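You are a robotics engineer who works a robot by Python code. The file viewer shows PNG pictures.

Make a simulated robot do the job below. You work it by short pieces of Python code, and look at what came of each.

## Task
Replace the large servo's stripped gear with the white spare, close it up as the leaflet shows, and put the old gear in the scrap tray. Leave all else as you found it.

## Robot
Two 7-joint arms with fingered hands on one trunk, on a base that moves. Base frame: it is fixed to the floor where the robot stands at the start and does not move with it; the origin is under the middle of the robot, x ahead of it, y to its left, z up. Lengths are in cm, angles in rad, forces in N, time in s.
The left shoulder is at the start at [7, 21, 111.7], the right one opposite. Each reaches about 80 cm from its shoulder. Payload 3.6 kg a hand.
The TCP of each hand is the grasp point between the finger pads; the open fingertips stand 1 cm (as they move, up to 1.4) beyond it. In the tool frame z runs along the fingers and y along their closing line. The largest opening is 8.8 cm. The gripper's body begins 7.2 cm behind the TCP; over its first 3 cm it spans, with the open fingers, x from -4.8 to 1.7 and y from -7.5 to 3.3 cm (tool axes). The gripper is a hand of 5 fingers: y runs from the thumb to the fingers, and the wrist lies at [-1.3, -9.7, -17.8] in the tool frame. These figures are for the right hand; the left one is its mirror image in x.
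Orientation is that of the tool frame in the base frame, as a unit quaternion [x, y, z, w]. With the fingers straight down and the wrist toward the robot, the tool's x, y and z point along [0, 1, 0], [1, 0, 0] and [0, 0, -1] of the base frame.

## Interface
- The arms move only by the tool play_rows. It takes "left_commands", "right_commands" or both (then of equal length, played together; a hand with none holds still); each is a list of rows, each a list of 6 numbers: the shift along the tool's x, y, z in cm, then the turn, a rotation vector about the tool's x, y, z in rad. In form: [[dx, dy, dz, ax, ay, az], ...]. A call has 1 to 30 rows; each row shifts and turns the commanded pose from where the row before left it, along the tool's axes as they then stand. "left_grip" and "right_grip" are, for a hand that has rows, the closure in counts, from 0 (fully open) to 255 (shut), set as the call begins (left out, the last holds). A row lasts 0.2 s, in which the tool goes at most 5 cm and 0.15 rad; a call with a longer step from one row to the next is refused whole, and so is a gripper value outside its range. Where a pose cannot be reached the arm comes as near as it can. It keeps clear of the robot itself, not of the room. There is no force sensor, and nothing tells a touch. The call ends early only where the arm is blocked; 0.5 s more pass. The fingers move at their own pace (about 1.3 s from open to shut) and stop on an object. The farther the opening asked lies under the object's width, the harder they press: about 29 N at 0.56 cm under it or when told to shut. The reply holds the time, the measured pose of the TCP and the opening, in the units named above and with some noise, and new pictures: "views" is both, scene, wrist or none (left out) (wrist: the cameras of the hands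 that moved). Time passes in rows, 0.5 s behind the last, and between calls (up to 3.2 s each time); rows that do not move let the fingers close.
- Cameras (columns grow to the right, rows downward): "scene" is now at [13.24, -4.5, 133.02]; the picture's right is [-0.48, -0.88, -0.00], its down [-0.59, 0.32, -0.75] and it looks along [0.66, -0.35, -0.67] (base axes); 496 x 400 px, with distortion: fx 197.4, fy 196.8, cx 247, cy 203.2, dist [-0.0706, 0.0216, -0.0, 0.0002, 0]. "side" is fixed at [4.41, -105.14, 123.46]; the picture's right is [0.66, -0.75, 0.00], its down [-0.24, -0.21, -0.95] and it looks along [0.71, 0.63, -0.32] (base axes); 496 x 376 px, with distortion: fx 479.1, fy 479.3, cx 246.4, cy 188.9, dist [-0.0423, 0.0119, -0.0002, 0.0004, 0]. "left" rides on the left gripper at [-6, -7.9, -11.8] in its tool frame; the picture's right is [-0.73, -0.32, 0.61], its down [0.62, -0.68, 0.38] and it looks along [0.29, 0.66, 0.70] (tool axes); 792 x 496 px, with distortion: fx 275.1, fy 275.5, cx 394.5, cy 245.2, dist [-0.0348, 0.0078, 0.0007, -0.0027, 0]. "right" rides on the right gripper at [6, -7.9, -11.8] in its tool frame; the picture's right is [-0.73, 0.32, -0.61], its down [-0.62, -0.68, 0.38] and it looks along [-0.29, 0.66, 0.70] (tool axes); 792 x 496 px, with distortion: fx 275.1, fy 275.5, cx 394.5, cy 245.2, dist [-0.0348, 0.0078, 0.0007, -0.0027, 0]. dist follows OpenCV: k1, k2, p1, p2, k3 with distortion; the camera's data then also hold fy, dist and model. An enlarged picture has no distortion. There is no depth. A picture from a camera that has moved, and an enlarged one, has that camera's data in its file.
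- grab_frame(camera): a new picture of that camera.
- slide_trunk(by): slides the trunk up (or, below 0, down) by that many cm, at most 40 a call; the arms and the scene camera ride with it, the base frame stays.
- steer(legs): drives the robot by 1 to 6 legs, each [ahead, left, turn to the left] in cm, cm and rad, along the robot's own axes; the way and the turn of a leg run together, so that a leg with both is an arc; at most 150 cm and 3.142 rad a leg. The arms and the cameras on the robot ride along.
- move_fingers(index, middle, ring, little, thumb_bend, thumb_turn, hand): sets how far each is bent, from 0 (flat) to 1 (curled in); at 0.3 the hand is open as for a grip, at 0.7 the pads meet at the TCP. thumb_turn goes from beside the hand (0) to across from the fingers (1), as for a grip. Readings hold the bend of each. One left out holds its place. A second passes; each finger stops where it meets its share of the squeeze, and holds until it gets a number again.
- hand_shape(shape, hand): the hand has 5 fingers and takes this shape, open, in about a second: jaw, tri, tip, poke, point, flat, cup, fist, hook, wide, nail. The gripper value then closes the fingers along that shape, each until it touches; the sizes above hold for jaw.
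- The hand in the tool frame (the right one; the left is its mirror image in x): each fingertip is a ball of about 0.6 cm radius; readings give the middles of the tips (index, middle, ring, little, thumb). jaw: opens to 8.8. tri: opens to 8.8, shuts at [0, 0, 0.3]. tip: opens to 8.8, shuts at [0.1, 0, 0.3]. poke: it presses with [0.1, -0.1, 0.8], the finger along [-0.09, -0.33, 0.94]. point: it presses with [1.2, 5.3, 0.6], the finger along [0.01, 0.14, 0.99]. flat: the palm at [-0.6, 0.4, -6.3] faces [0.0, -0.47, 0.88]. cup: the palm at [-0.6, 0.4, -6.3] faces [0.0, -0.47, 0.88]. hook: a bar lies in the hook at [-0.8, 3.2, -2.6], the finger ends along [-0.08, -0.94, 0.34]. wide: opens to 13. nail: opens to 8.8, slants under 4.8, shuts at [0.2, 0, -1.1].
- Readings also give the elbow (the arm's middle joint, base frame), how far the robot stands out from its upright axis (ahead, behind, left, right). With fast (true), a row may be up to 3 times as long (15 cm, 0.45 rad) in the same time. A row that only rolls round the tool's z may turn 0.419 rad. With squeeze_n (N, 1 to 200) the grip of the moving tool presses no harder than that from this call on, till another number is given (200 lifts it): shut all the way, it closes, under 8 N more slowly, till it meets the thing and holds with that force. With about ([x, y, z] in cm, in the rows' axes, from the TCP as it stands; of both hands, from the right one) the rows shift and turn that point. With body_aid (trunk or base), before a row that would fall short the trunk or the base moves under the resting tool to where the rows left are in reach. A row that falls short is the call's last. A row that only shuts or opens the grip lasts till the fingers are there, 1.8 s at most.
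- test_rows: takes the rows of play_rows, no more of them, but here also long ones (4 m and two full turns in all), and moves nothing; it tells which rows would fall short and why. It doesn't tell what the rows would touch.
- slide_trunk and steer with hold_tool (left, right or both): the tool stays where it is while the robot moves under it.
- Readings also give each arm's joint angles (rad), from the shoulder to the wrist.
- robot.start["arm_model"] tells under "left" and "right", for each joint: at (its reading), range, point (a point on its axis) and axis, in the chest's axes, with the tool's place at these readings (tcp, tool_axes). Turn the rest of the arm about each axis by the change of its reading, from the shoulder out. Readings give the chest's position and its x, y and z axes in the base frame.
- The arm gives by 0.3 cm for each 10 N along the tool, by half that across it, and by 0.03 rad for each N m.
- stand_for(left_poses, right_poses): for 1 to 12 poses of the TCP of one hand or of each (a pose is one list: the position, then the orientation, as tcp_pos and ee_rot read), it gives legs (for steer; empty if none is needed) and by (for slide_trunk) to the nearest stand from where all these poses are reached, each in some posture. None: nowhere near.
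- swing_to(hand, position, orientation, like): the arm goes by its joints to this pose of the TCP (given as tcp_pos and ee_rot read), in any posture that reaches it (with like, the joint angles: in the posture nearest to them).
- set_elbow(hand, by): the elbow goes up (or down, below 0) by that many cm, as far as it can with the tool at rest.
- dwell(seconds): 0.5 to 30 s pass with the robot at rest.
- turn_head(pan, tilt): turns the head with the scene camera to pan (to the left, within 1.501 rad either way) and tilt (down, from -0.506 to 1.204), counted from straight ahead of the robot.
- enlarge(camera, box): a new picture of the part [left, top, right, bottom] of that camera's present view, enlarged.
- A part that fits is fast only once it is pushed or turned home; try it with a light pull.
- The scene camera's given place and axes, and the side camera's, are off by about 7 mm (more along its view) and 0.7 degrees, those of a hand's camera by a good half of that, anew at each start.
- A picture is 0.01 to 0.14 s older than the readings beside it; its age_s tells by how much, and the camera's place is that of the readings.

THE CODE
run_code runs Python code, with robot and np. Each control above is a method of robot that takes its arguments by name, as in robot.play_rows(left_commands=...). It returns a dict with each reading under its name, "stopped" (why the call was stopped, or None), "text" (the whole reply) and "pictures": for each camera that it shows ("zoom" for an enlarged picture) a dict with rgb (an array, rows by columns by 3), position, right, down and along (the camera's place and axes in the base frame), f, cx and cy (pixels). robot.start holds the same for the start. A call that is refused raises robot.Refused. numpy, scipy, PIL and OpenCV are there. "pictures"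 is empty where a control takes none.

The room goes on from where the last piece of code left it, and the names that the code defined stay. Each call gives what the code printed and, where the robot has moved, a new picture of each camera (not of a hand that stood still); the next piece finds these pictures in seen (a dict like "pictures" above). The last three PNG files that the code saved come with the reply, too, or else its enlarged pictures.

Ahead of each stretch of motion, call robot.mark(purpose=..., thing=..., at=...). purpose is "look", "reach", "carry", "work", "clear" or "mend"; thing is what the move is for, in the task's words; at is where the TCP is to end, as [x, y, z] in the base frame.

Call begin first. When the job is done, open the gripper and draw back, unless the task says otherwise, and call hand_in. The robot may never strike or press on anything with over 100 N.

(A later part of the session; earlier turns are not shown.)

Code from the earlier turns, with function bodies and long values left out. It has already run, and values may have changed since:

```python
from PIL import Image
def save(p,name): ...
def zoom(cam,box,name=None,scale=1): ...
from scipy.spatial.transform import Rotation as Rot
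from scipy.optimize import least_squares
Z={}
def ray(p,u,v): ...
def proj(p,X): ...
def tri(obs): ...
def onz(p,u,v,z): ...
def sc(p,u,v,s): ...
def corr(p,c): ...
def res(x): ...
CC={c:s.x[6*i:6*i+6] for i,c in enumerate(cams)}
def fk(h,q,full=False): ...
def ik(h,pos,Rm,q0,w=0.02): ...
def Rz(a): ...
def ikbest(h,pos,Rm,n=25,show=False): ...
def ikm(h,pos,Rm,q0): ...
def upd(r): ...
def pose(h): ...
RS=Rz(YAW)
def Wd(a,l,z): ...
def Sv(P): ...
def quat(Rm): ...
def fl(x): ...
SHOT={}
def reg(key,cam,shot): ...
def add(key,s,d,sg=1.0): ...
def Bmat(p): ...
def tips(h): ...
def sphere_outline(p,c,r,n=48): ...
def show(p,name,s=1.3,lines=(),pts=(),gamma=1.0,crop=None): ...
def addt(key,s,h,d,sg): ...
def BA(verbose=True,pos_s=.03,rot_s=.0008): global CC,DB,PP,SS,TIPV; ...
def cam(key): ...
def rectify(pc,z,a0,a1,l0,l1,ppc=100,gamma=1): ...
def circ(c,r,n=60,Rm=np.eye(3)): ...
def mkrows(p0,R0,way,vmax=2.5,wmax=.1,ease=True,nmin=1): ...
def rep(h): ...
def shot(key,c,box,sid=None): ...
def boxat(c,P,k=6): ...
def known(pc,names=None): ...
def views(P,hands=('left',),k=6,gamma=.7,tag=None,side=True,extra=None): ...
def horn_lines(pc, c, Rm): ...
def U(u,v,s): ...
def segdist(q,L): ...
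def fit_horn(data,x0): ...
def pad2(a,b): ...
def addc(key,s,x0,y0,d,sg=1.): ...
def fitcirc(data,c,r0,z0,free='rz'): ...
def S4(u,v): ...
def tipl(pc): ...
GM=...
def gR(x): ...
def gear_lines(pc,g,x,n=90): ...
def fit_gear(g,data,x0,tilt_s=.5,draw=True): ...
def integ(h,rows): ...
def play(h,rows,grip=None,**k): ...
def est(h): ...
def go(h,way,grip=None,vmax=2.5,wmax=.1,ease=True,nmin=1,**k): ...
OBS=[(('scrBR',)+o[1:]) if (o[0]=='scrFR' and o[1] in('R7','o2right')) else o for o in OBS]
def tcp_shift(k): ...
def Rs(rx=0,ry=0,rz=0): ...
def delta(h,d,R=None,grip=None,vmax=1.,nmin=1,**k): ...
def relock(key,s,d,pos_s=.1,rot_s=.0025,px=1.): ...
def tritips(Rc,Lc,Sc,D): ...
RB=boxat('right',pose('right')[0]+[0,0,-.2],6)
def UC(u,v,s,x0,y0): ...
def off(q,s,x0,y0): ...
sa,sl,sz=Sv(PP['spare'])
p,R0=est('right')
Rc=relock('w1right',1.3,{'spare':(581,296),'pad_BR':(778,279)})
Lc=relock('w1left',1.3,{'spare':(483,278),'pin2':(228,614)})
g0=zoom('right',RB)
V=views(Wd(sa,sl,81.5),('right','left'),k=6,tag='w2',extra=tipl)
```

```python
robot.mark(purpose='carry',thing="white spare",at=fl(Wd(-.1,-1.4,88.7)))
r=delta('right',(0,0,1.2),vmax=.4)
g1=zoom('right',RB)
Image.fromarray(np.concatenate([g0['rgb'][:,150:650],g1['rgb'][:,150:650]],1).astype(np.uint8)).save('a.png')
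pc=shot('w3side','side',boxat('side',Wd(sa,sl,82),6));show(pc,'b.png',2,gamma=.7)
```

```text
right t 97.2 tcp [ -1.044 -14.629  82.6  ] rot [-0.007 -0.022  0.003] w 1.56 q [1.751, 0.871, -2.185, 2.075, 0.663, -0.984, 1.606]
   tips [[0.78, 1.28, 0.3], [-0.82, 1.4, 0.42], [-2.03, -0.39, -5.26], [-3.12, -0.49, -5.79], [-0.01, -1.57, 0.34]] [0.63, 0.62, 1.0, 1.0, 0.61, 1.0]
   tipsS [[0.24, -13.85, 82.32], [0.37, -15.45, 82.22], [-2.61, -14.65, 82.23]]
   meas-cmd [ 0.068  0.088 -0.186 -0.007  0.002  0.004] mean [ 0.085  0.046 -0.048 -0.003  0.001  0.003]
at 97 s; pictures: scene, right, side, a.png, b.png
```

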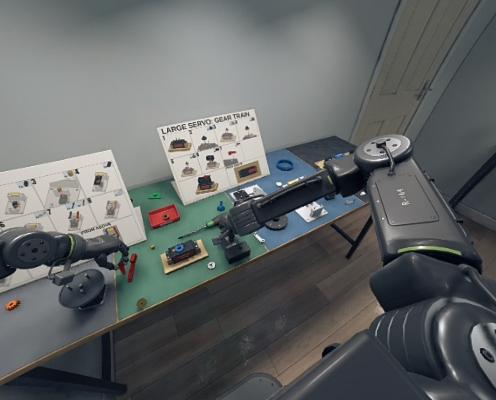

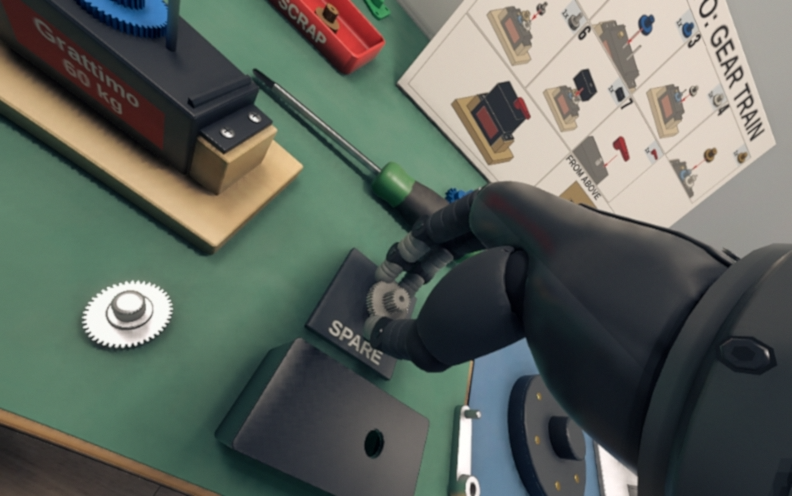

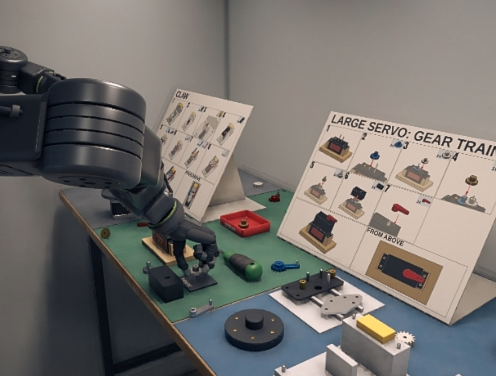

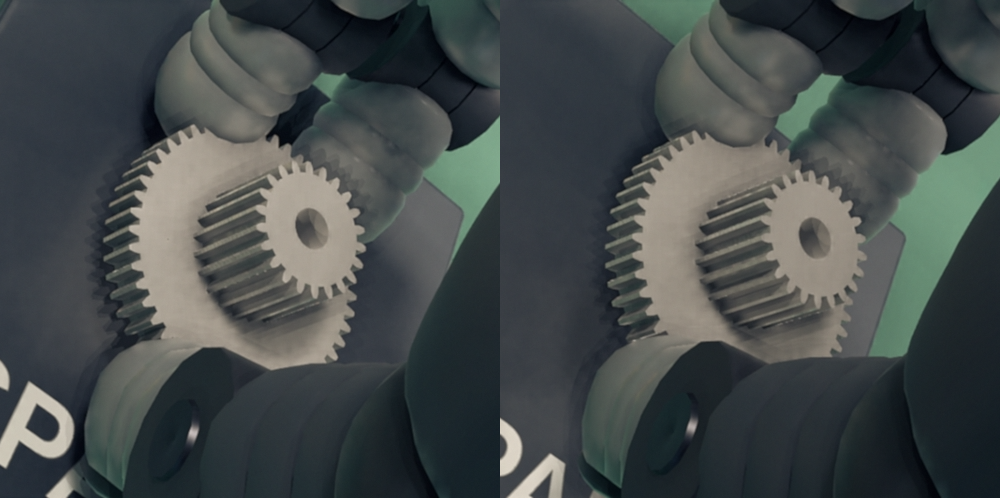

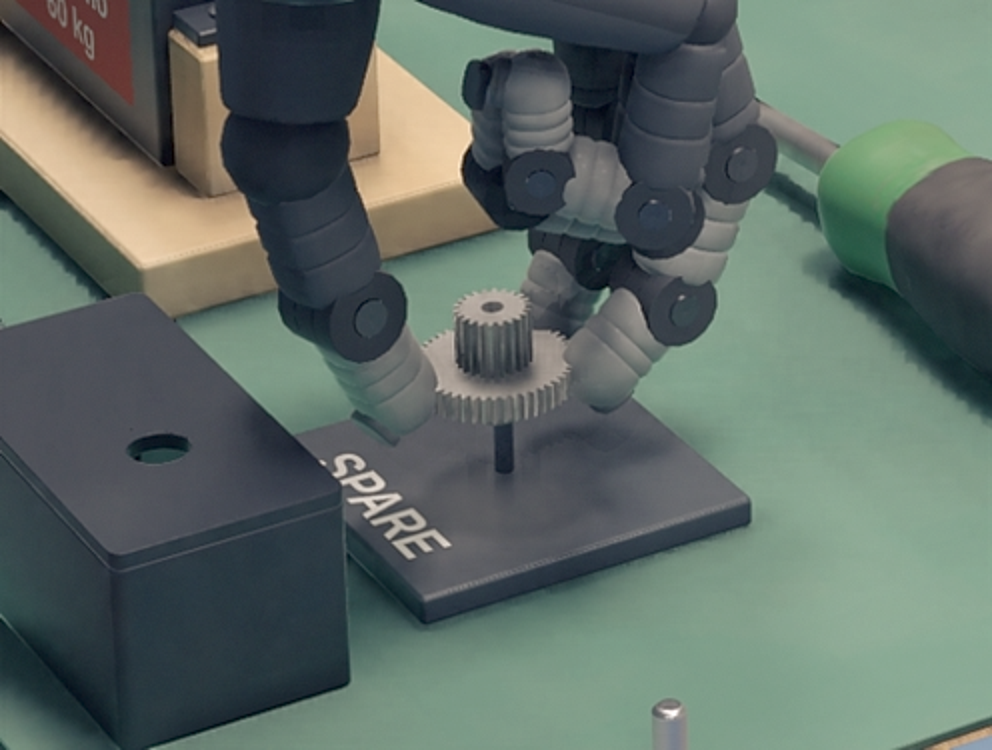

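```python
r=delta('right',(.03,-.05,1.3),vmax=.35)
g2=zoom('right',RB)
Image.fromarray(np.concatenate([g1['rgb'][:,150:650],g2['rgb'][:,150:650]],1).astype(np.uint8)).save('a.png')
pc=shot('w4side','side',boxat('side',Wd(sa,sl,82.5),6));show(pc,'b.png',2,gamma=.7)
```

```text
right t 98.6 tcp [ -0.995 -14.615  83.87 ] rot [-0.005 -0.024  0.003] w 1.64 q [1.78, 0.885, -2.175, 2.093, 0.702, -0.997, 1.578]
   tips [[0.89, 1.23, 0.32], [-0.82, 1.4, 0.42], [-2.03, -0.39, -5.26], [-3.12, -0.49, -5.79], [-0.12, -1.72, 0.24]] [0.64, 0.62, 1.0, 1.0, 0.61, 1.0]
   tipsS [[0.24, -13.72, 83.57], [0.42, -15.43, 83.49], [-2.71, -14.74, 83.59]]
   meas-cmd [ 0.088  0.155 -0.216 -0.005  0.001  0.004] mean [ 0.094  0.049 -0.066 -0.003  0.002  0.003]
at 99 s; pictures: scene, right, side, a.png, b.png
```

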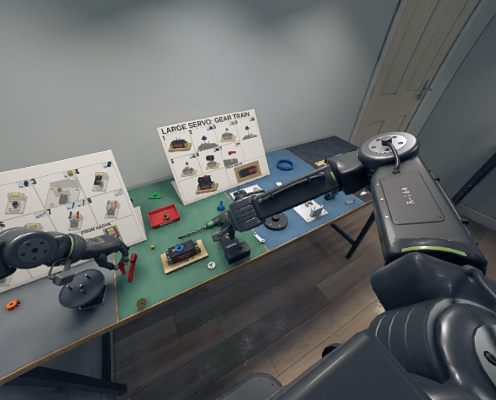

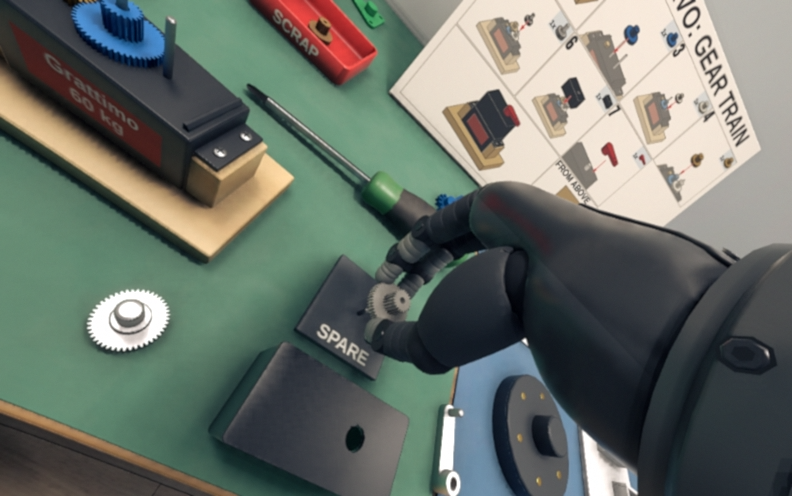

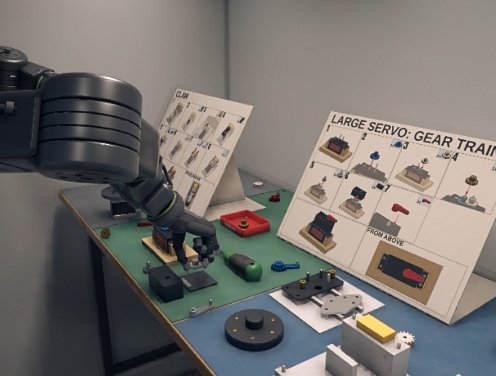

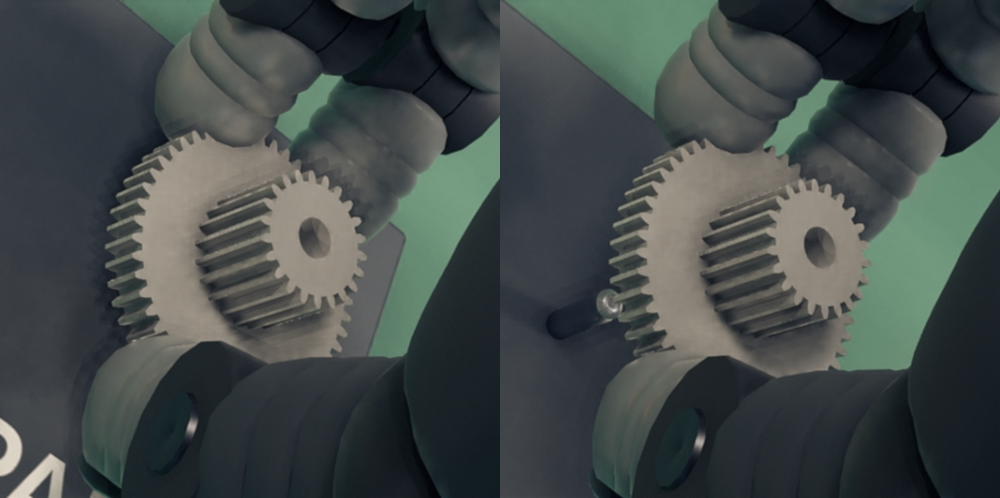

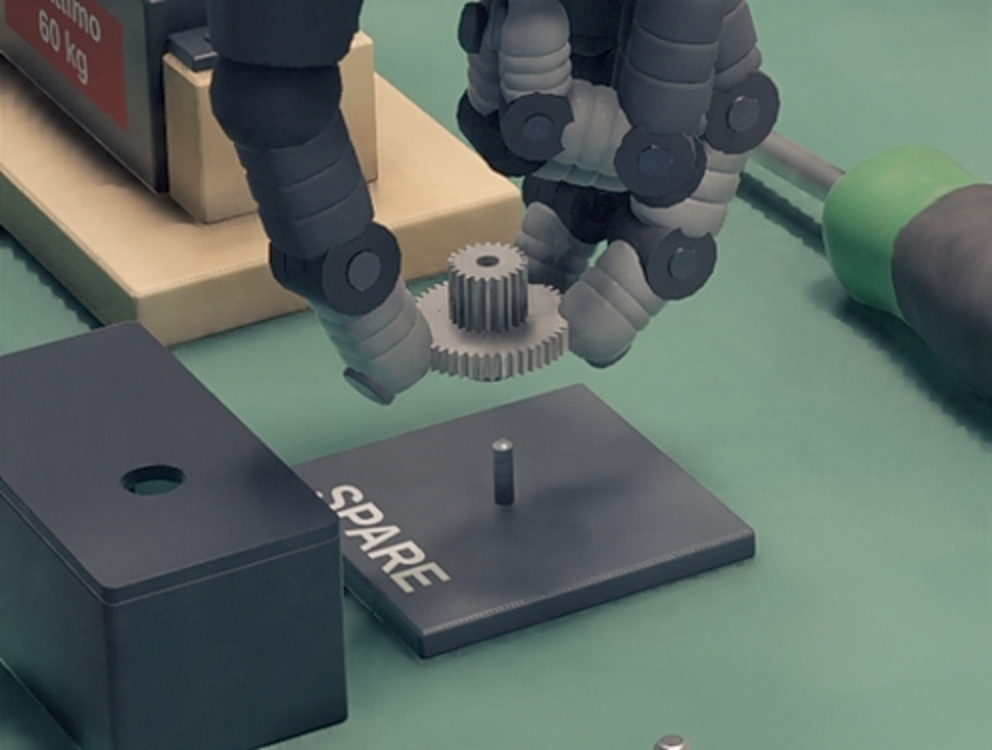

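```python
R0=est('right')[1]
robot.mark(purpose='carry',thing="white spare",at=fl(Wd(0,-1.42,86)))
r=go('right',[(Wd(-.9,-13,86.5),R0),(Wd(-.3,-6,89.6),R0),(Wd(.02,-1.8,89.6),R0),(Wd(.05,-1.42,88.85),R0)],vmax=1.8)
def three(P,tag,kr=5):
    V={}
    V['right']=pc=shot(tag+'right','right',boxat('right',P+[0,0,-1.0],kr));show(pc,'a.png',1.3,gamma=.8,pts=known(pc))
    V['left']=pc=shot(tag+'left','left',boxat('left',P,6));show(pc,'b.png',2,gamma=.8,crop=(150,50,650,450),pts=known(pc))
    V['side']=pc=shot(tag+'side','side',boxat('side',P,6));show(pc,'c.png',5,gamma=.7,crop=(150,110,350,260),pts=known(pc))
    return V
def rL(q): return [(u+300,v+100) for u,v in q]
def rS(q): return [(u+750,v+550) for u,v in q]
V=three(Wd(0,-1.42,87.6),'w5')
```

```text
right t 102.1 tcp [ 0.094 -1.436 88.88 ] rot [ 0.001 -0.026  0.001] w 1.54 q [1.789, 0.497, -2.002, 1.976, 0.901, -1.194, 1.703]
   tips [[0.72, 1.28, 0.3], [-0.82, 1.4, 0.42], [-2.03, -0.39, -5.26], [-3.12, -0.49, -5.79], [-0.09, -1.72, 0.32]] [0.64, 0.63, 1.0, 1.0, 0.63, 1.0]
   tipsS [[1.38, -0.71, 88.61], [1.51, -2.25, 88.5], [-1.62, -1.53, 88.52]]
   meas-cmd [ 0.104  0.051 -0.081  0.001 -0.001  0.003] mean [ 0.088  0.047 -0.049 -0.003  0.002  0.003]
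at 102 s; pictures: scene, right, side, a.png, b.png, c.png
```

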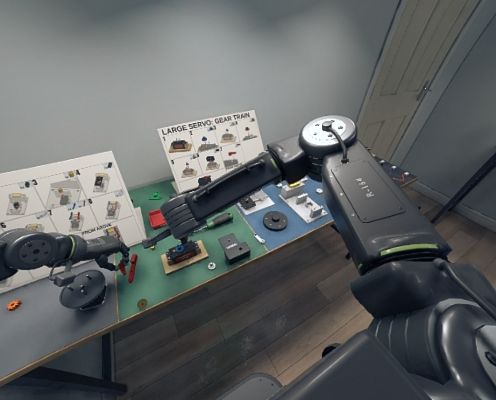

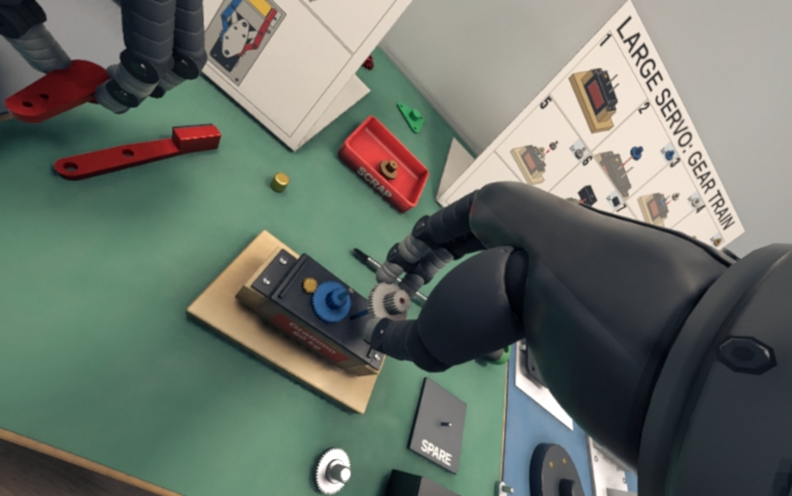

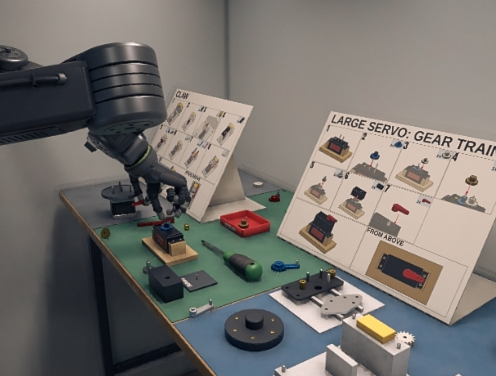

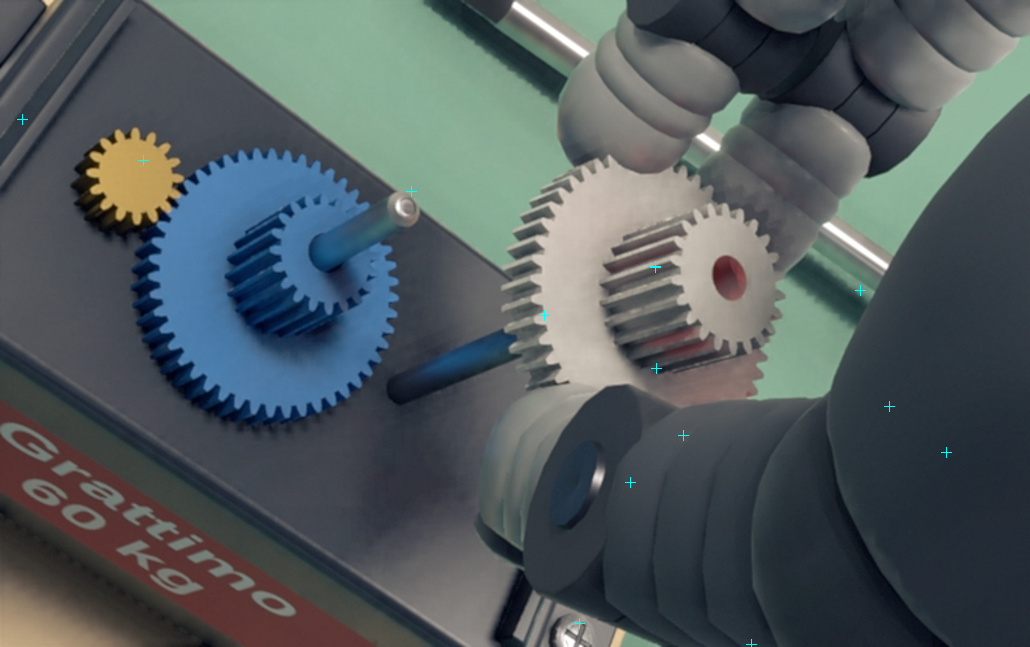

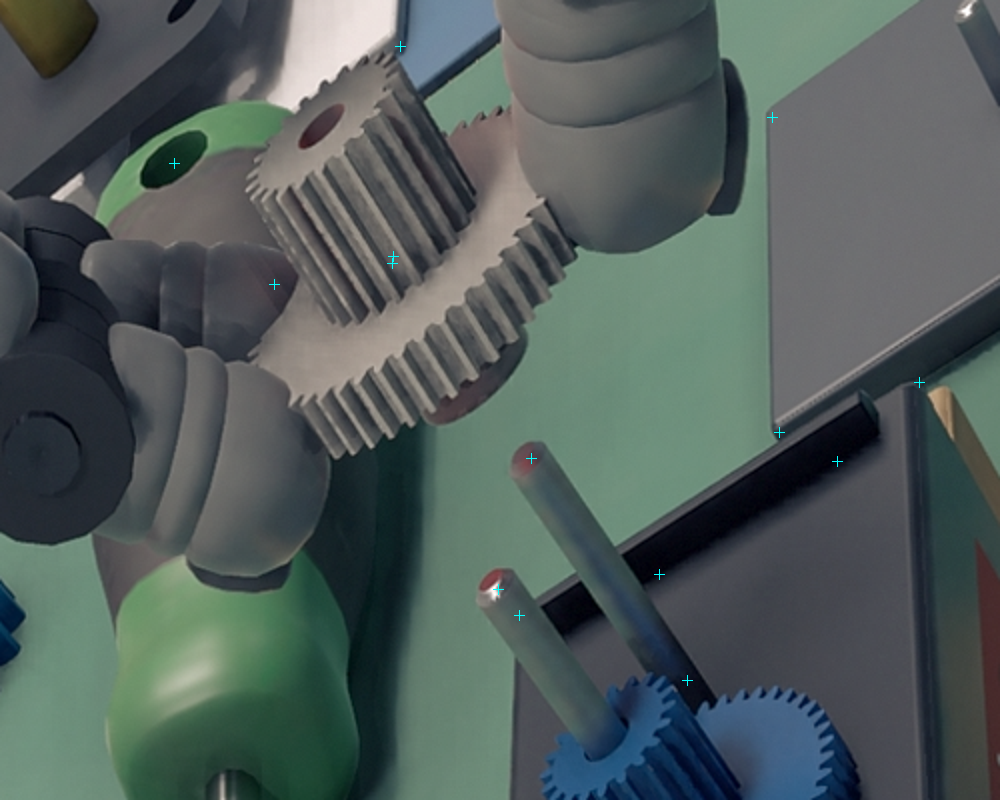

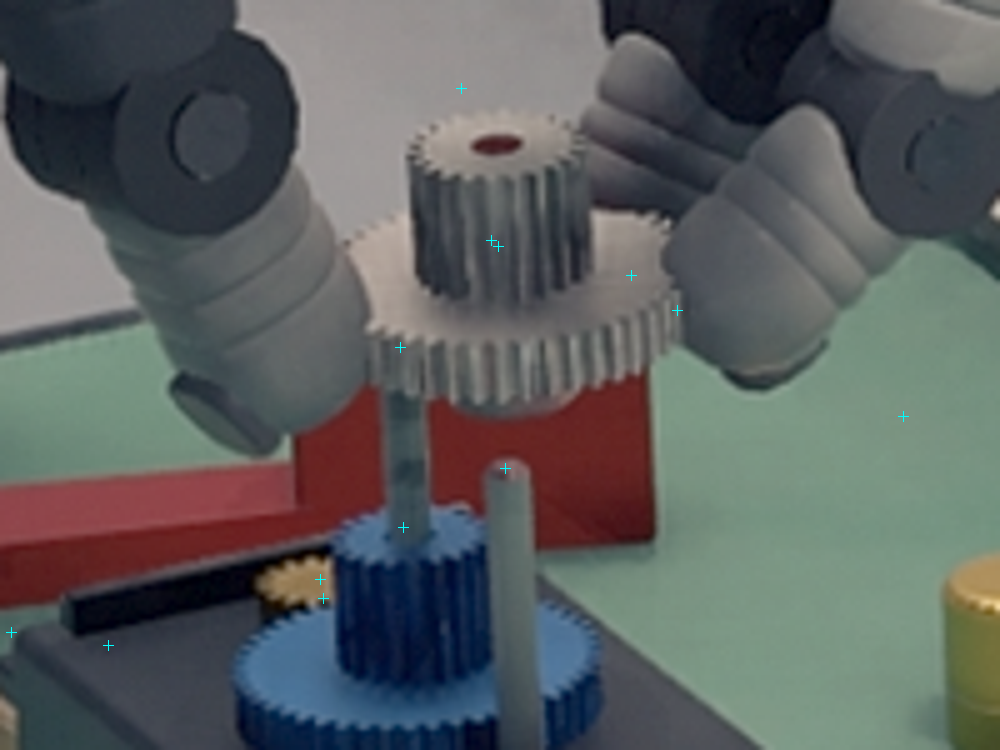

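```python
addc('w5left',2,150,50,{'pin1':(492,584),'pin2':(526,457),'sdhole':(174,160)},.5)
addc('w5side',5,150,110,{'pin2':(507,467)},.3)
add('w5right',1.3,{'pin1':(406,208),'motor':(136,177),'scrBR':(574,636)},.7)
add('n0right',1.3,{'motor':(185,144),'pin1':(509,177),'pin2':(651,322)},.7)
add('n0left',1.3,{'motor':(539,518),'pin1':(438,291),'pin2':(456,220)},.7)
add('n0side',2,{'pin1':(471,286),'pin2':(507,325)},.5)
add('b0right',1.3,{'scrBL':(74,113),'motor':(266,276),'pin1':(557,306),'pin2':(681,430)},.7)
BA(False,pos_s=.09,rot_s=.0025)
for k in ['pin1','pin2','motor']: print(k,Sv(PP[k]))
Rc,Lc,Sc=cam('w5right'),cam('w5left'),cam('w5side')
print(Sv(tri([(Rc,)+U(729,278,1.3),(Lc,)+UC(322,126,2,150,50),(Sc,)+UC(497,144,5,150,110)])[0]))
GM['white']['hb']=(.5,0)
x=fit_gear('white',[(Rc,1.3,{'c':(729,278),'top':[(676,272),(720,203),(783,295),(740,355)],'wt':[(600,158),(549,200),(531,270),(551,363),(765,365)],'pb':[(600,290),(615,342),(660,372)],'wb':[(501,300),(509,250),(514,365)]}),
 (Lc,2,{'c':rL([(322,126)])[0],'top':rL([(246,185),(385,52),(345,155)]),'wt':rL([(248,357),(293,403),(500,107),(543,198),(430,338)]),'wb':rL([(340,458),(577,250),(490,362)]),'pb':rL([(345,325),(425,275),(476,200)]),'hb':rL([(435,424),(490,392),(526,342)])}),
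 (Sc,5,{'c':rS([(497,144)])[0],'wt':rS([(372,325),(500,342),(675,290),(640,213)]),'wb':rS([(385,390),(500,402),(676,345)]),'pb':rS([(500,303)]),'hb':rS([(520,418)])})],[0,-1.4,87.7,0,0],draw=False)
print('offset',x[:3]-Sv(PP['pin2']),tcp_shift('w5right'))
show(Rc,'a.png',1.3,gamma=.8,lines=gear_lines(Rc,'white',x).values());show(Lc,'b.png',2,gamma=.8,crop=(150,50,650,450),lines=gear_lines(Lc,'white',x).values(),pts=[proj(Lc,PP['pin2'])]);show(Sc,'c.png',5,gamma=.7,crop=(150,110,350,260),lines=gear_lines(Sc,'white',x).values(),pts=[proj(Sc,PP['pin2'])])
```

```text
rms 0.8064796550531663 drive [-0.011 -0.02  -0.   ] tips [[0.05, 0.0, 0.05], [-0.06, -0.03, 0.01], [0.02, 0.06, -0.05], [-0.01, 0.01, -0.02], [-0.01, -0.12, 0.0]]
left [ 0.334 -0.408 -0.333] [-0.081  5.335  0.082] +- [0.067 0.067 0.087] [1.662 1.953 1.672]
right [-0.099  0.014  0.79 ] [-4.892 -2.796 -8.596] +- [0.064 0.063 0.078] [2.18  1.873 1.693]
scene [0.566 0.111 0.437] [-0.251  4.39  -2.226] +- [0.186 0.185 0.155] [3.019 3.156 2.522]
side [-0.21  -0.262  0.116] [ 5.304 -6.67  -5.309] +- [0.161 0.159 0.232] [2.97 3.01 3.17]
  out redhole R3b [ 3.2   -0.956]
  out claw_c L4 [-0.994 -2.994]
  out redhole R4b [ 2.715 -1.294]
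  out pin1 w5right [-0.341 14.767]
pin1 [-0.043  0.29  87.404]
pin2 [-0.042 -1.417 87.11 ]
motor [-0.057  1.892 85.132]
[-0.024 -1.491 89.534]
white bottom [ 0.052 -1.519 87.701] tilt about a,l [ 0.042 -0.062] rms 5.84 sd [0.021 0.016 0.008 0.008 0.011]
offset [ 0.093 -0.102  0.591] (array([ 0.844,  0.008, -0.086]), array([ -18.824, -111.404,  206.574]))
at 102 s; pictures: a.png, b.png, c.png
```

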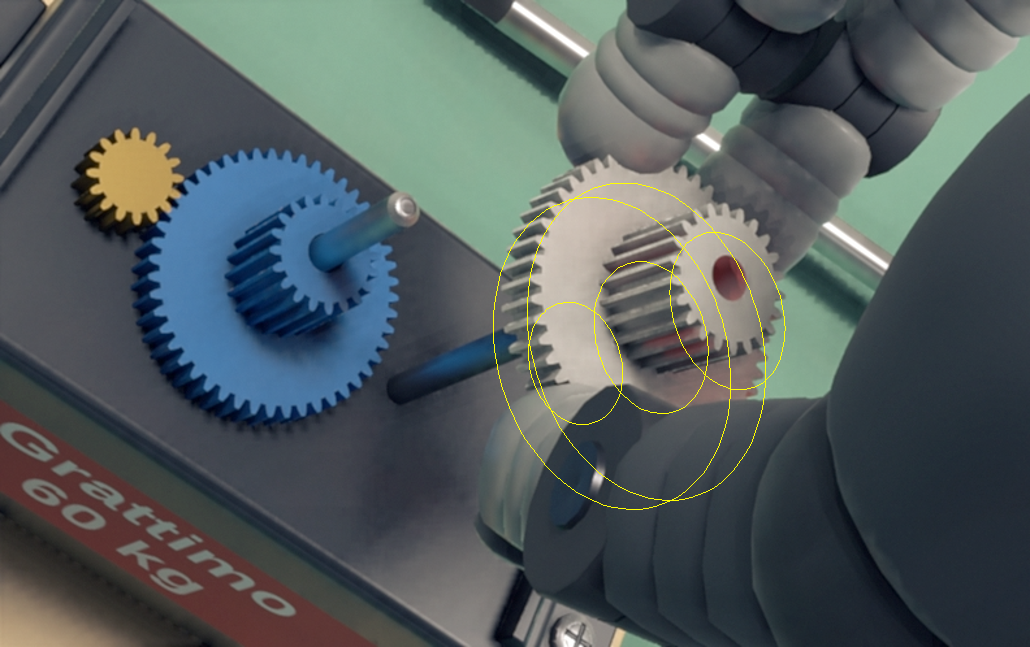

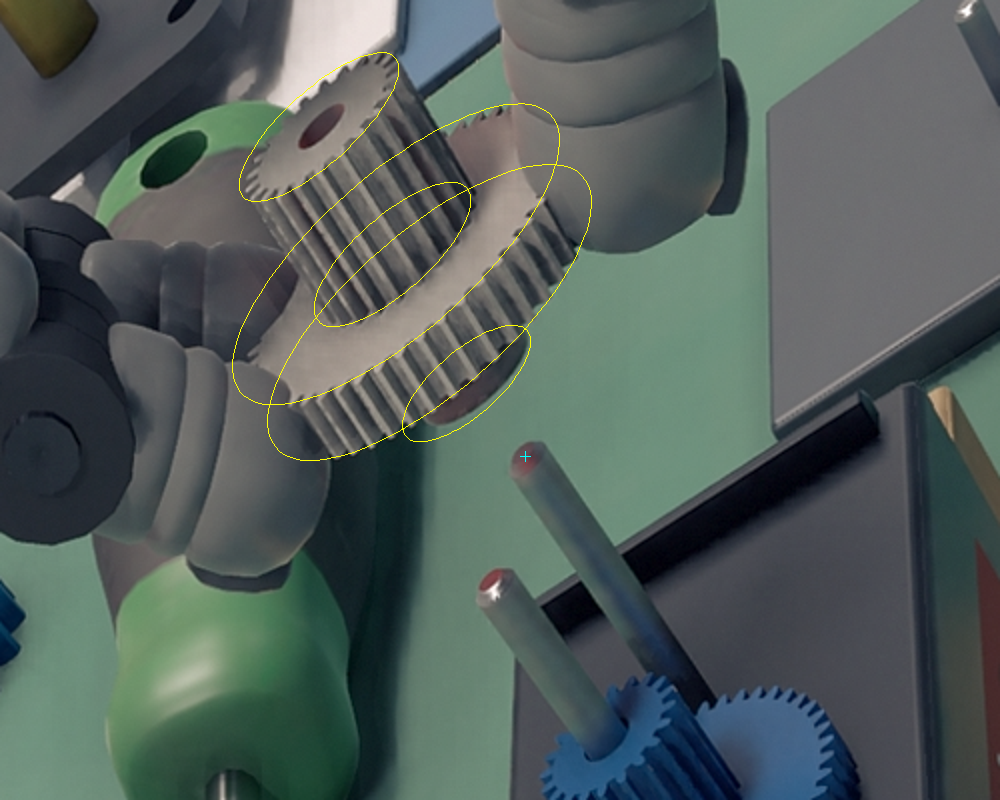

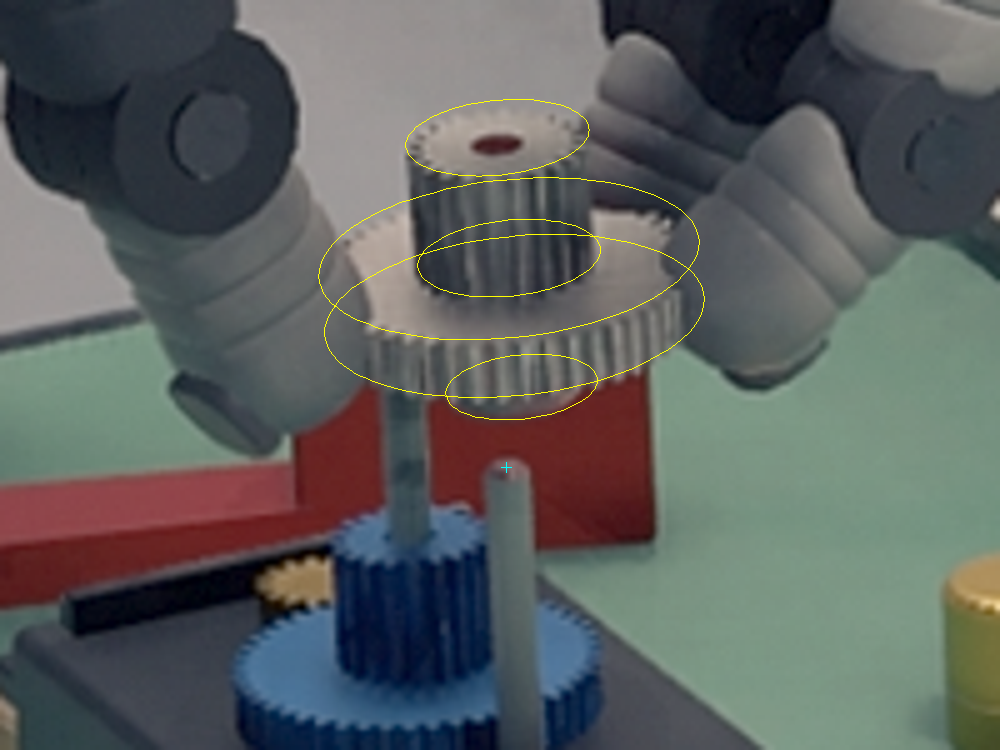

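```python
pc=corr(Z['w5right'],CC['right']);print({n:(proj(pc,PP[n])*1.3).round(0) for n in ['scrFR','scrBR']})
OBS=[(('scrFR',)+o[1:]) if (o[0]=='scrBR' and o[1]=='w5right') else o for o in OBS]
BA(False,pos_s=.09,rot_s=.0025)
for k in ['pin1','pin2','motor']: print(k,Sv(PP[k]))
Rc,Lc,Sc=cam('w5right'),cam('w5left'),cam('w5side')
print(tcp_shift('w5right'),Sv(tri([(Rc,)+U(729,278,1.3),(Lc,)+UC(322,126,2,150,50),(Sc,)+UC(497,144,5,150,110)])[0]))
D5=[(Rc,1.3,{'c':(729,278),'top':[(676,272),(720,203),(783,295),(740,355)],'wt':[(600,158),(549,200),(531,270),(551,363),(765,365)],'pb':[(600,290),(615,342),(660,372)],'wb':[(501,300),(509,250),(514,365)]}),
 (Lc,2,{'c':rL([(322,126)])[0],'top':rL([(246,185),(385,52),(345,155)]),'wt':rL([(248,357),(293,403),(500,107),(543,198),(430,338)]),'wb':rL([(340,458),(577,250),(490,362)]),'pb':rL([(345,325),(425,275),(476,200)]),'hb':rL([(435,424),(490,392),(526,342)])}),
 (Sc,5,{'c':rS([(497,144)])[0],'wt':rS([(372,325),(500,342),(675,290),(640,213)]),'wb':rS([(385,390),(500,402),(676,345)]),'pb':rS([(500,303)]),'hb':rS([(520,418)])})]
def fit_shape(g,data,x0,p0,mk,sp):
    def f(y):
        GM[g]=mk(y[5:]);x=y[:5];out=[]
        for pc,s,d in data:
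            L=gear_lines(pc,g,x,150);w=1 if s>2.5 else .6
            for k,q in d.items():
                if k=='c': out+=list(2*w*(proj(pc,Wd(*x[:3])+gR(x)@[0,0,GM[g]['top'][1]])-U(*q,s)))
                else: out+=[w*segdist(np.array(U(*p,s)),L[k]) for p in q]
        return np.r_[out,(y[5:]-p0)/sp]
    s=least_squares(f,np.r_[x0,p0],loss='soft_l1');f(s.x);print(s.x,np.sqrt(np.mean(s.fun**2)));return s.x[:5]
x=fit_shape('white',D5,[0,-1.45,87.7,0,0],np.array([.45,1.22,.57,.53,.95,1.83]),lambda p:{'hb':(p[0],0),'wb':(p[1],p[3]),'wt':(p[1],p[4]),'pb':(p[2],p[4]),'top':(p[2],p[5])},np.array([.05,.05,.05,.05,.05,.01]))
print('offset',x[:3]-Sv(PP['pin2']))
def draw3(g,x,V,pin):
    show(V[0],'a.png',1.3,gamma=.8,lines=gear_lines(V[0],g,x).values(),pts=[proj(V[0],PP[pin])]);show(V[1],'b.png',2,gamma=.8,crop=(150,50,650,450),lines=gear_lines(V[1],g,x).values(),pts=[proj(V[1],PP[pin])]);show(V[2],'c.png',5,gamma=.7,crop=(150,110,350,260),lines=gear_lines(V[2],g,x).values(),pts=[proj(V[2],PP[pin])])
draw3('white',x,(Rc,Lc,Sc),'pin2')
```

```text
{'scrFR': array([577., 625.]), 'scrBR': array([629., 483.])}
rms 0.5543795757828388 drive [-0.008 -0.015 -0.   ] tips [[0.05, 0.0, 0.05], [-0.05, -0.03, 0.01], [0.02, 0.06, -0.05], [-0.01, 0.01, -0.02], [-0.0, -0.12, 0.0]]
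left [ 0.343 -0.408 -0.327] [-0.101  5.47   0.029] +- [0.068 0.067 0.087] [1.666 1.953 1.678]
right [-0.082 -0.017  0.786] [-6.251 -2.9   -7.808] +- [0.064 0.061 0.077] [2.165 1.871 1.677]
scene [0.568 0.103 0.439] [-0.44   4.453 -2.388] +- [0.185 0.184 0.155] [3.011 3.155 2.522]
side [-0.225 -0.288  0.095] [ 4.937 -6.459 -5.42 ] +- [0.161 0.159 0.231] [2.953 3.003 3.18 ]
  out redhole R3b [ 3.107 -0.979]
  out claw_c L4 [-0.903 -2.971]
  out redhole R4b [ 2.615 -1.367]
pin1 [-0.046  0.28  87.39 ]
pin2 [-0.046 -1.426 87.097]
motor [-0.067  1.892 85.121]
(array([0.087, 0.056, 0.063]), array([ 0.792, -1.4  , -1.948])) [-0.079 -1.637 89.488]
[-0.028 -1.543 87.669  0.049 -0.027  0.392  1.243  0.583  0.524  0.93   1.828] 0.703699584912808
offset [ 0.018 -0.118  0.572]
at 102 s; pictures: a.png, b.png, c.png
```

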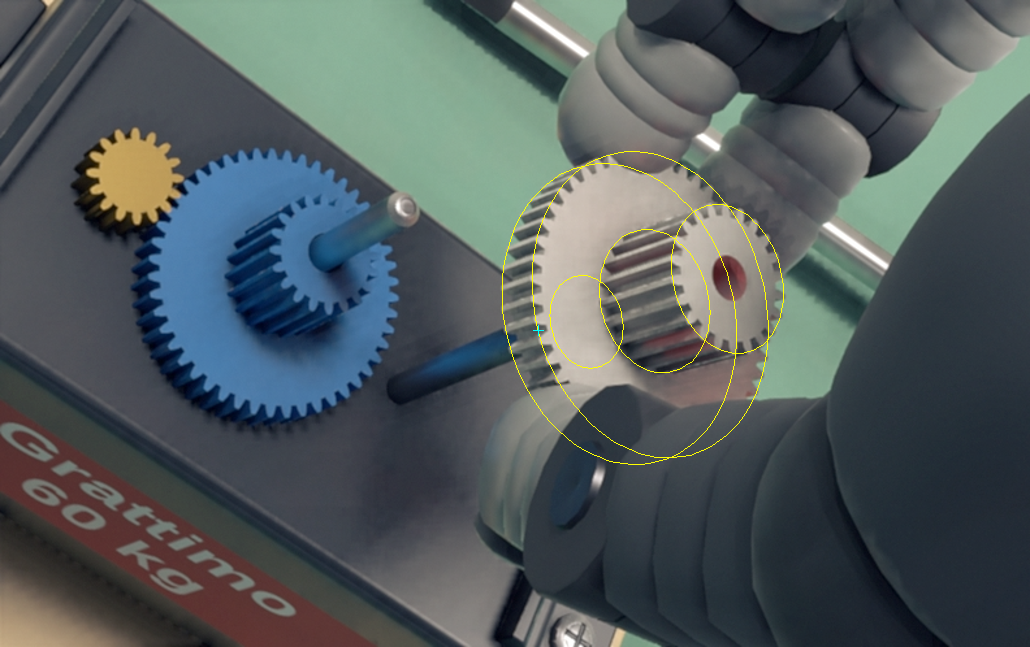

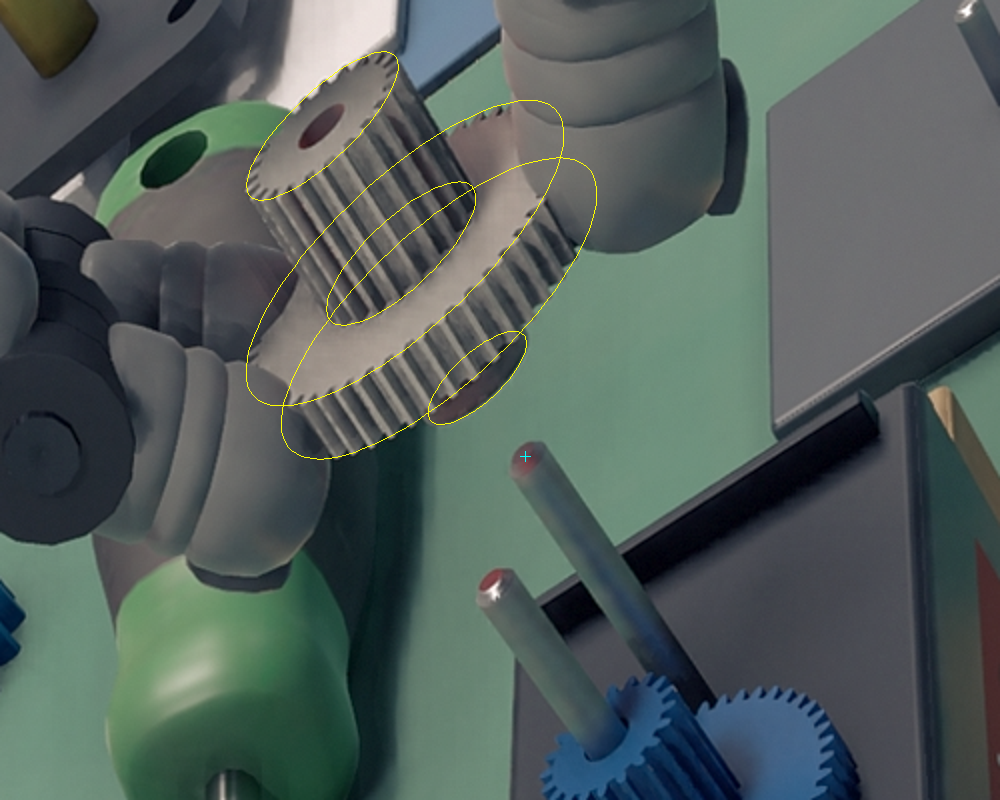

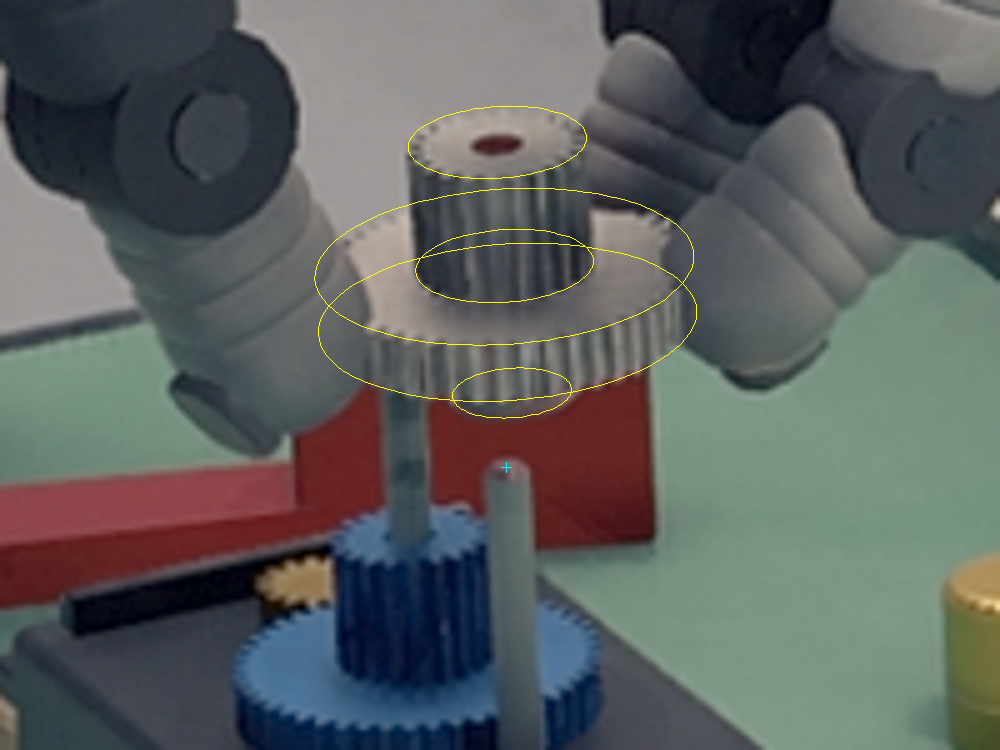

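```python
def move_about(h,pivot,d,rv,n=3,grip=None,pre=None,**k):
    p,R=est(h);pm,_=pose(h);pv=pivot+(p-pm);Q=RS@Rot.from_rotvec(rv).as_matrix()@RS.T
    p1=pv+Q@(p-pv)+RS@np.array(d,float)
    return play(h,mkrows(p,R,[(p1,Q@R)],vmax=1,nmin=n),grip,**k)
def autolock(key,s,pts,px=1.):
    pc=corr(Z[key],CC[SHOT[key][0]]);d={}
    for q in pts:
        n=min(['pin1','pin2','motor','scrFL','scrBL','scrFR','scrBR','sdhole','bluehole'],key=lambda n:np.linalg.norm(proj(pc,PP[n])-U(*q,s)));d[n]=q
    print(list(d));return relock(key,s,d,px=px)
r=move_about('right',Wd(*x[:3]),(-.018,.118,-.38),(-.049,.027,0),n=4)
V=three(Wd(0,-1.42,87.6),'w6')
```

```text
right t 103.3 tcp [ 0.083 -1.398 88.42 ] rot [-0.051 -0.001  0.003] w 1.48 q [1.813, 0.452, -2.026, 1.943, 0.953, -1.208, 1.679]
   tips [[0.78, 1.32, 0.39], [-0.82, 1.4, 0.42], [-2.03, -0.39, -5.26], [-3.12, -0.49, -5.79], [0.13, -1.6, 0.29]] [0.62, 0.63, 1.0, 1.0, 0.62, 1.0]
   tipsS [[1.4, -0.64, 87.99], [1.49, -2.23, 88.04], [-1.52, -1.29, 88.12]]
   meas-cmd [ 0.078 -0.089 -0.151 -0.002 -0.004  0.003] mean [ 0.094  0.02  -0.067 -0.003  0.001  0.003]
at 103 s; pictures: scene, right, side, a.png, b.png, c.png
```

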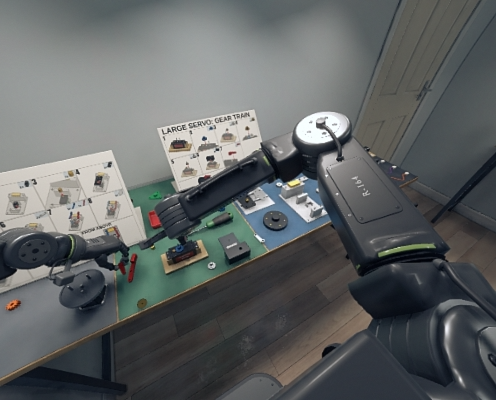

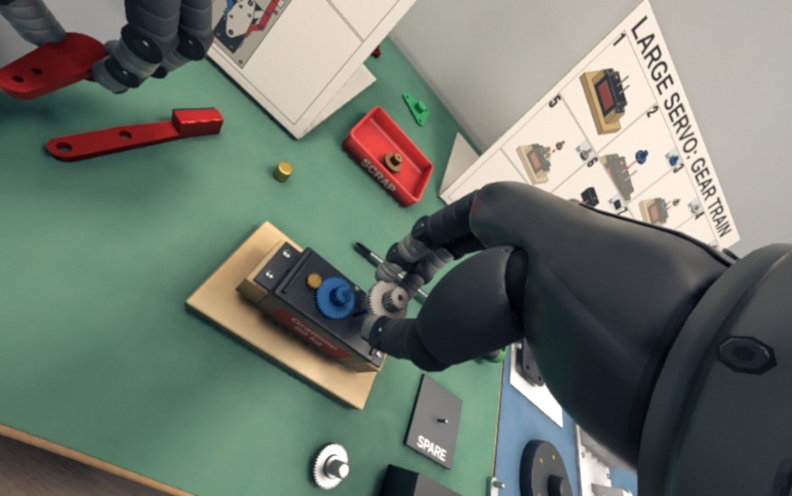

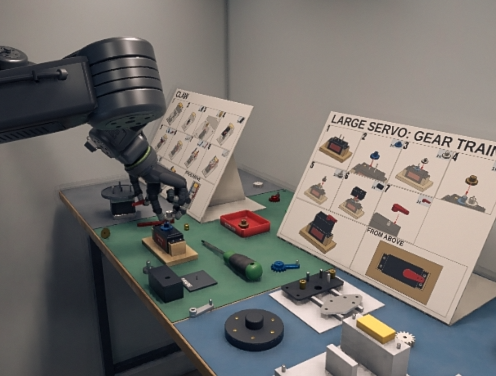

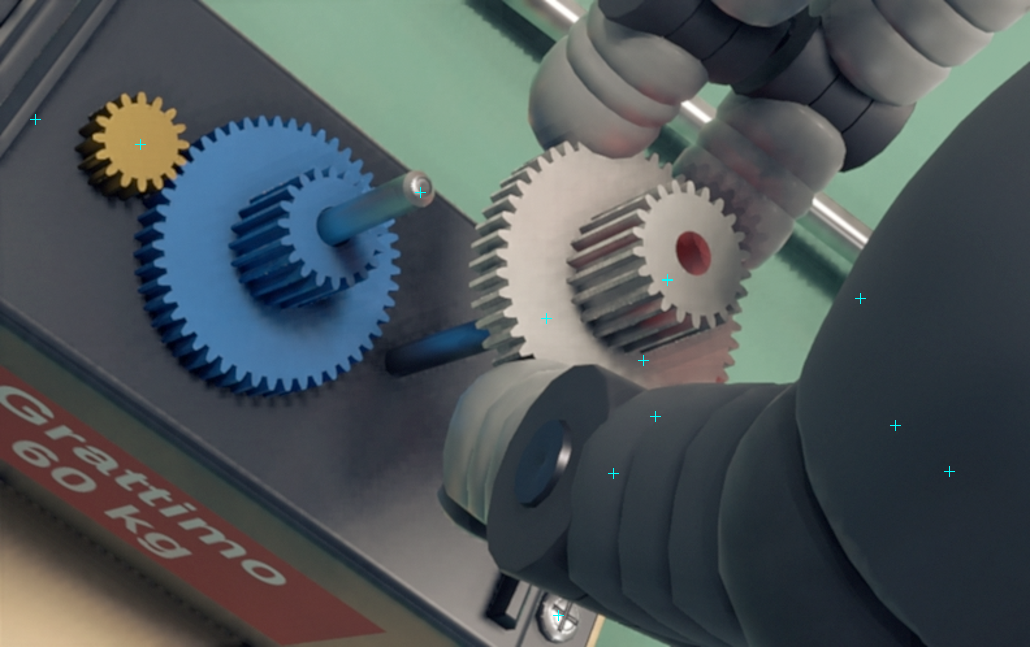

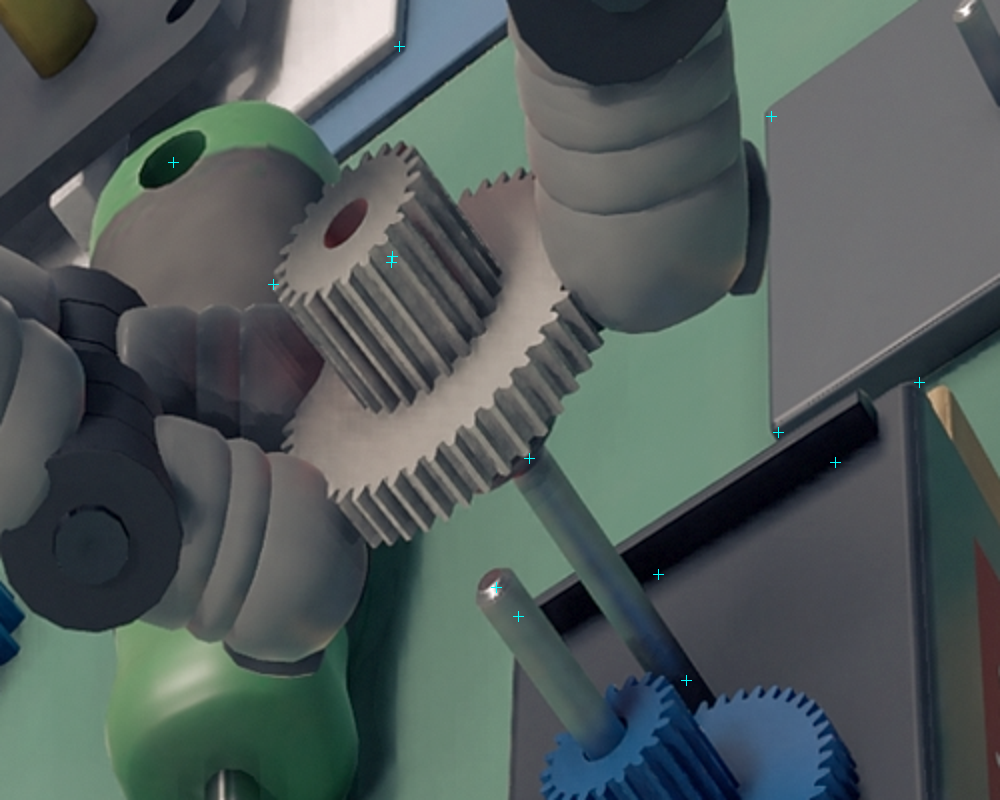

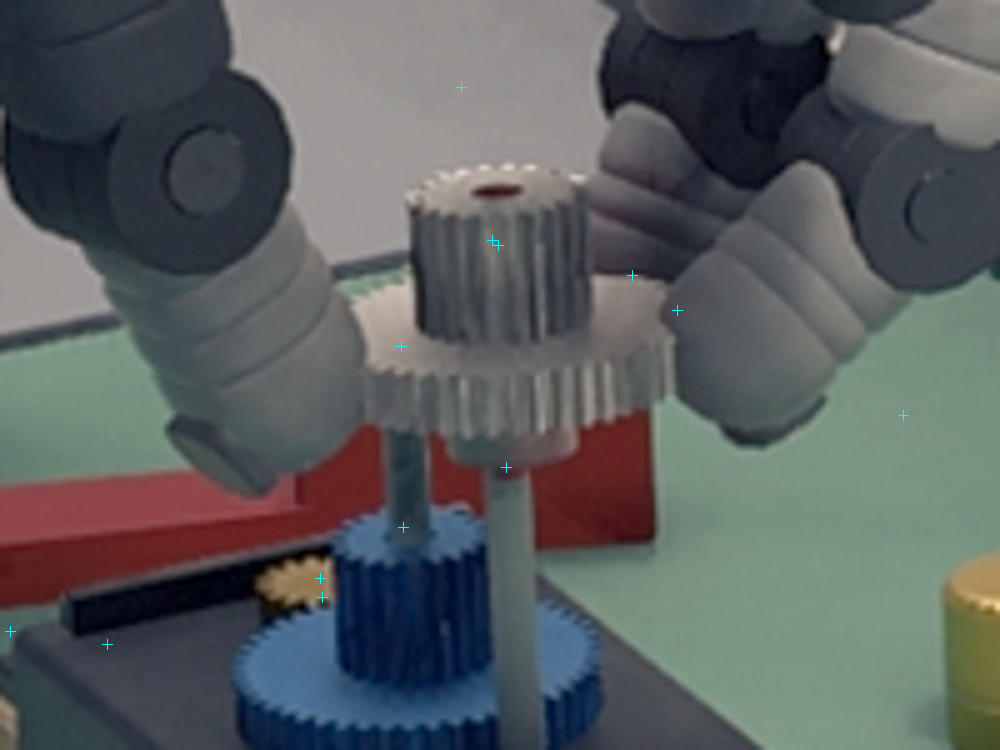

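```python
Rc=autolock('w6right',1.3,[(140,142),(421,187),(561,615)])
Lc=autolock('w6left',2,rL([(492,584),(174,160)]));Sc=cam('w6side')
D6=[(Rc,1.3,{'c':(693,253),'top':[(637,245),(685,180),(749,268),(705,328)],'wt':[(568,143),(514,195),(496,265),(522,342),(738,350)],'pb':[(567,272),(583,322),(627,352)],'wb':[(469,285),(478,228),(481,345)]}),
 (Lc,2,{'c':rL([(346,223)])[0],'top':rL([(275,280),(402,143),(373,255)]),'wt':rL([(283,448),(330,495),(522,170),(563,290),(460,432)]),'wb':rL([(378,546),(603,340),(520,458)]),'pb':rL([(378,415),(455,365),(502,280)])}),
 (Sc,5,{'c':rS([(498,190)])[0],'wt':rS([(368,368),(500,375),(668,333),(400,283)]),'wb':rS([(380,428),(500,437),(672,397)]),'pb':rS([(500,343)]),'hb':rS([(510,465),(450,452),(577,447)])})]
x=fit_gear('white',D6,[0,-1.42,87.3,0,0],draw=False);print('offset',x[:3]-Sv(PP['pin2']));draw3('white',x,(Rc,Lc,Sc),'pin2')
```

```text
['motor', 'pin1', 'scrFR']
w6right res [ 0.1 -0.5  0.1  0.9 -0.2 -0.4] shift [ 0.013 -0.041 -0.08 ] [ 1.004 -0.734  0.068]
['pin1', 'sdhole']
w6left res [ 0.3 -0.  -0.3  0. ] shift [-0.036  0.019 -0.03 ] [-0.324 -0.231  1.13 ]
white bottom [-0.008 -1.423 87.227] tilt about a,l [-0.043  0.022] rms 0.89 sd [0.012 0.014 0.005 0.007 0.007]
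offset [0.038 0.003 0.13 ]
at 103 s; pictures: a.png, b.png, c.png
```

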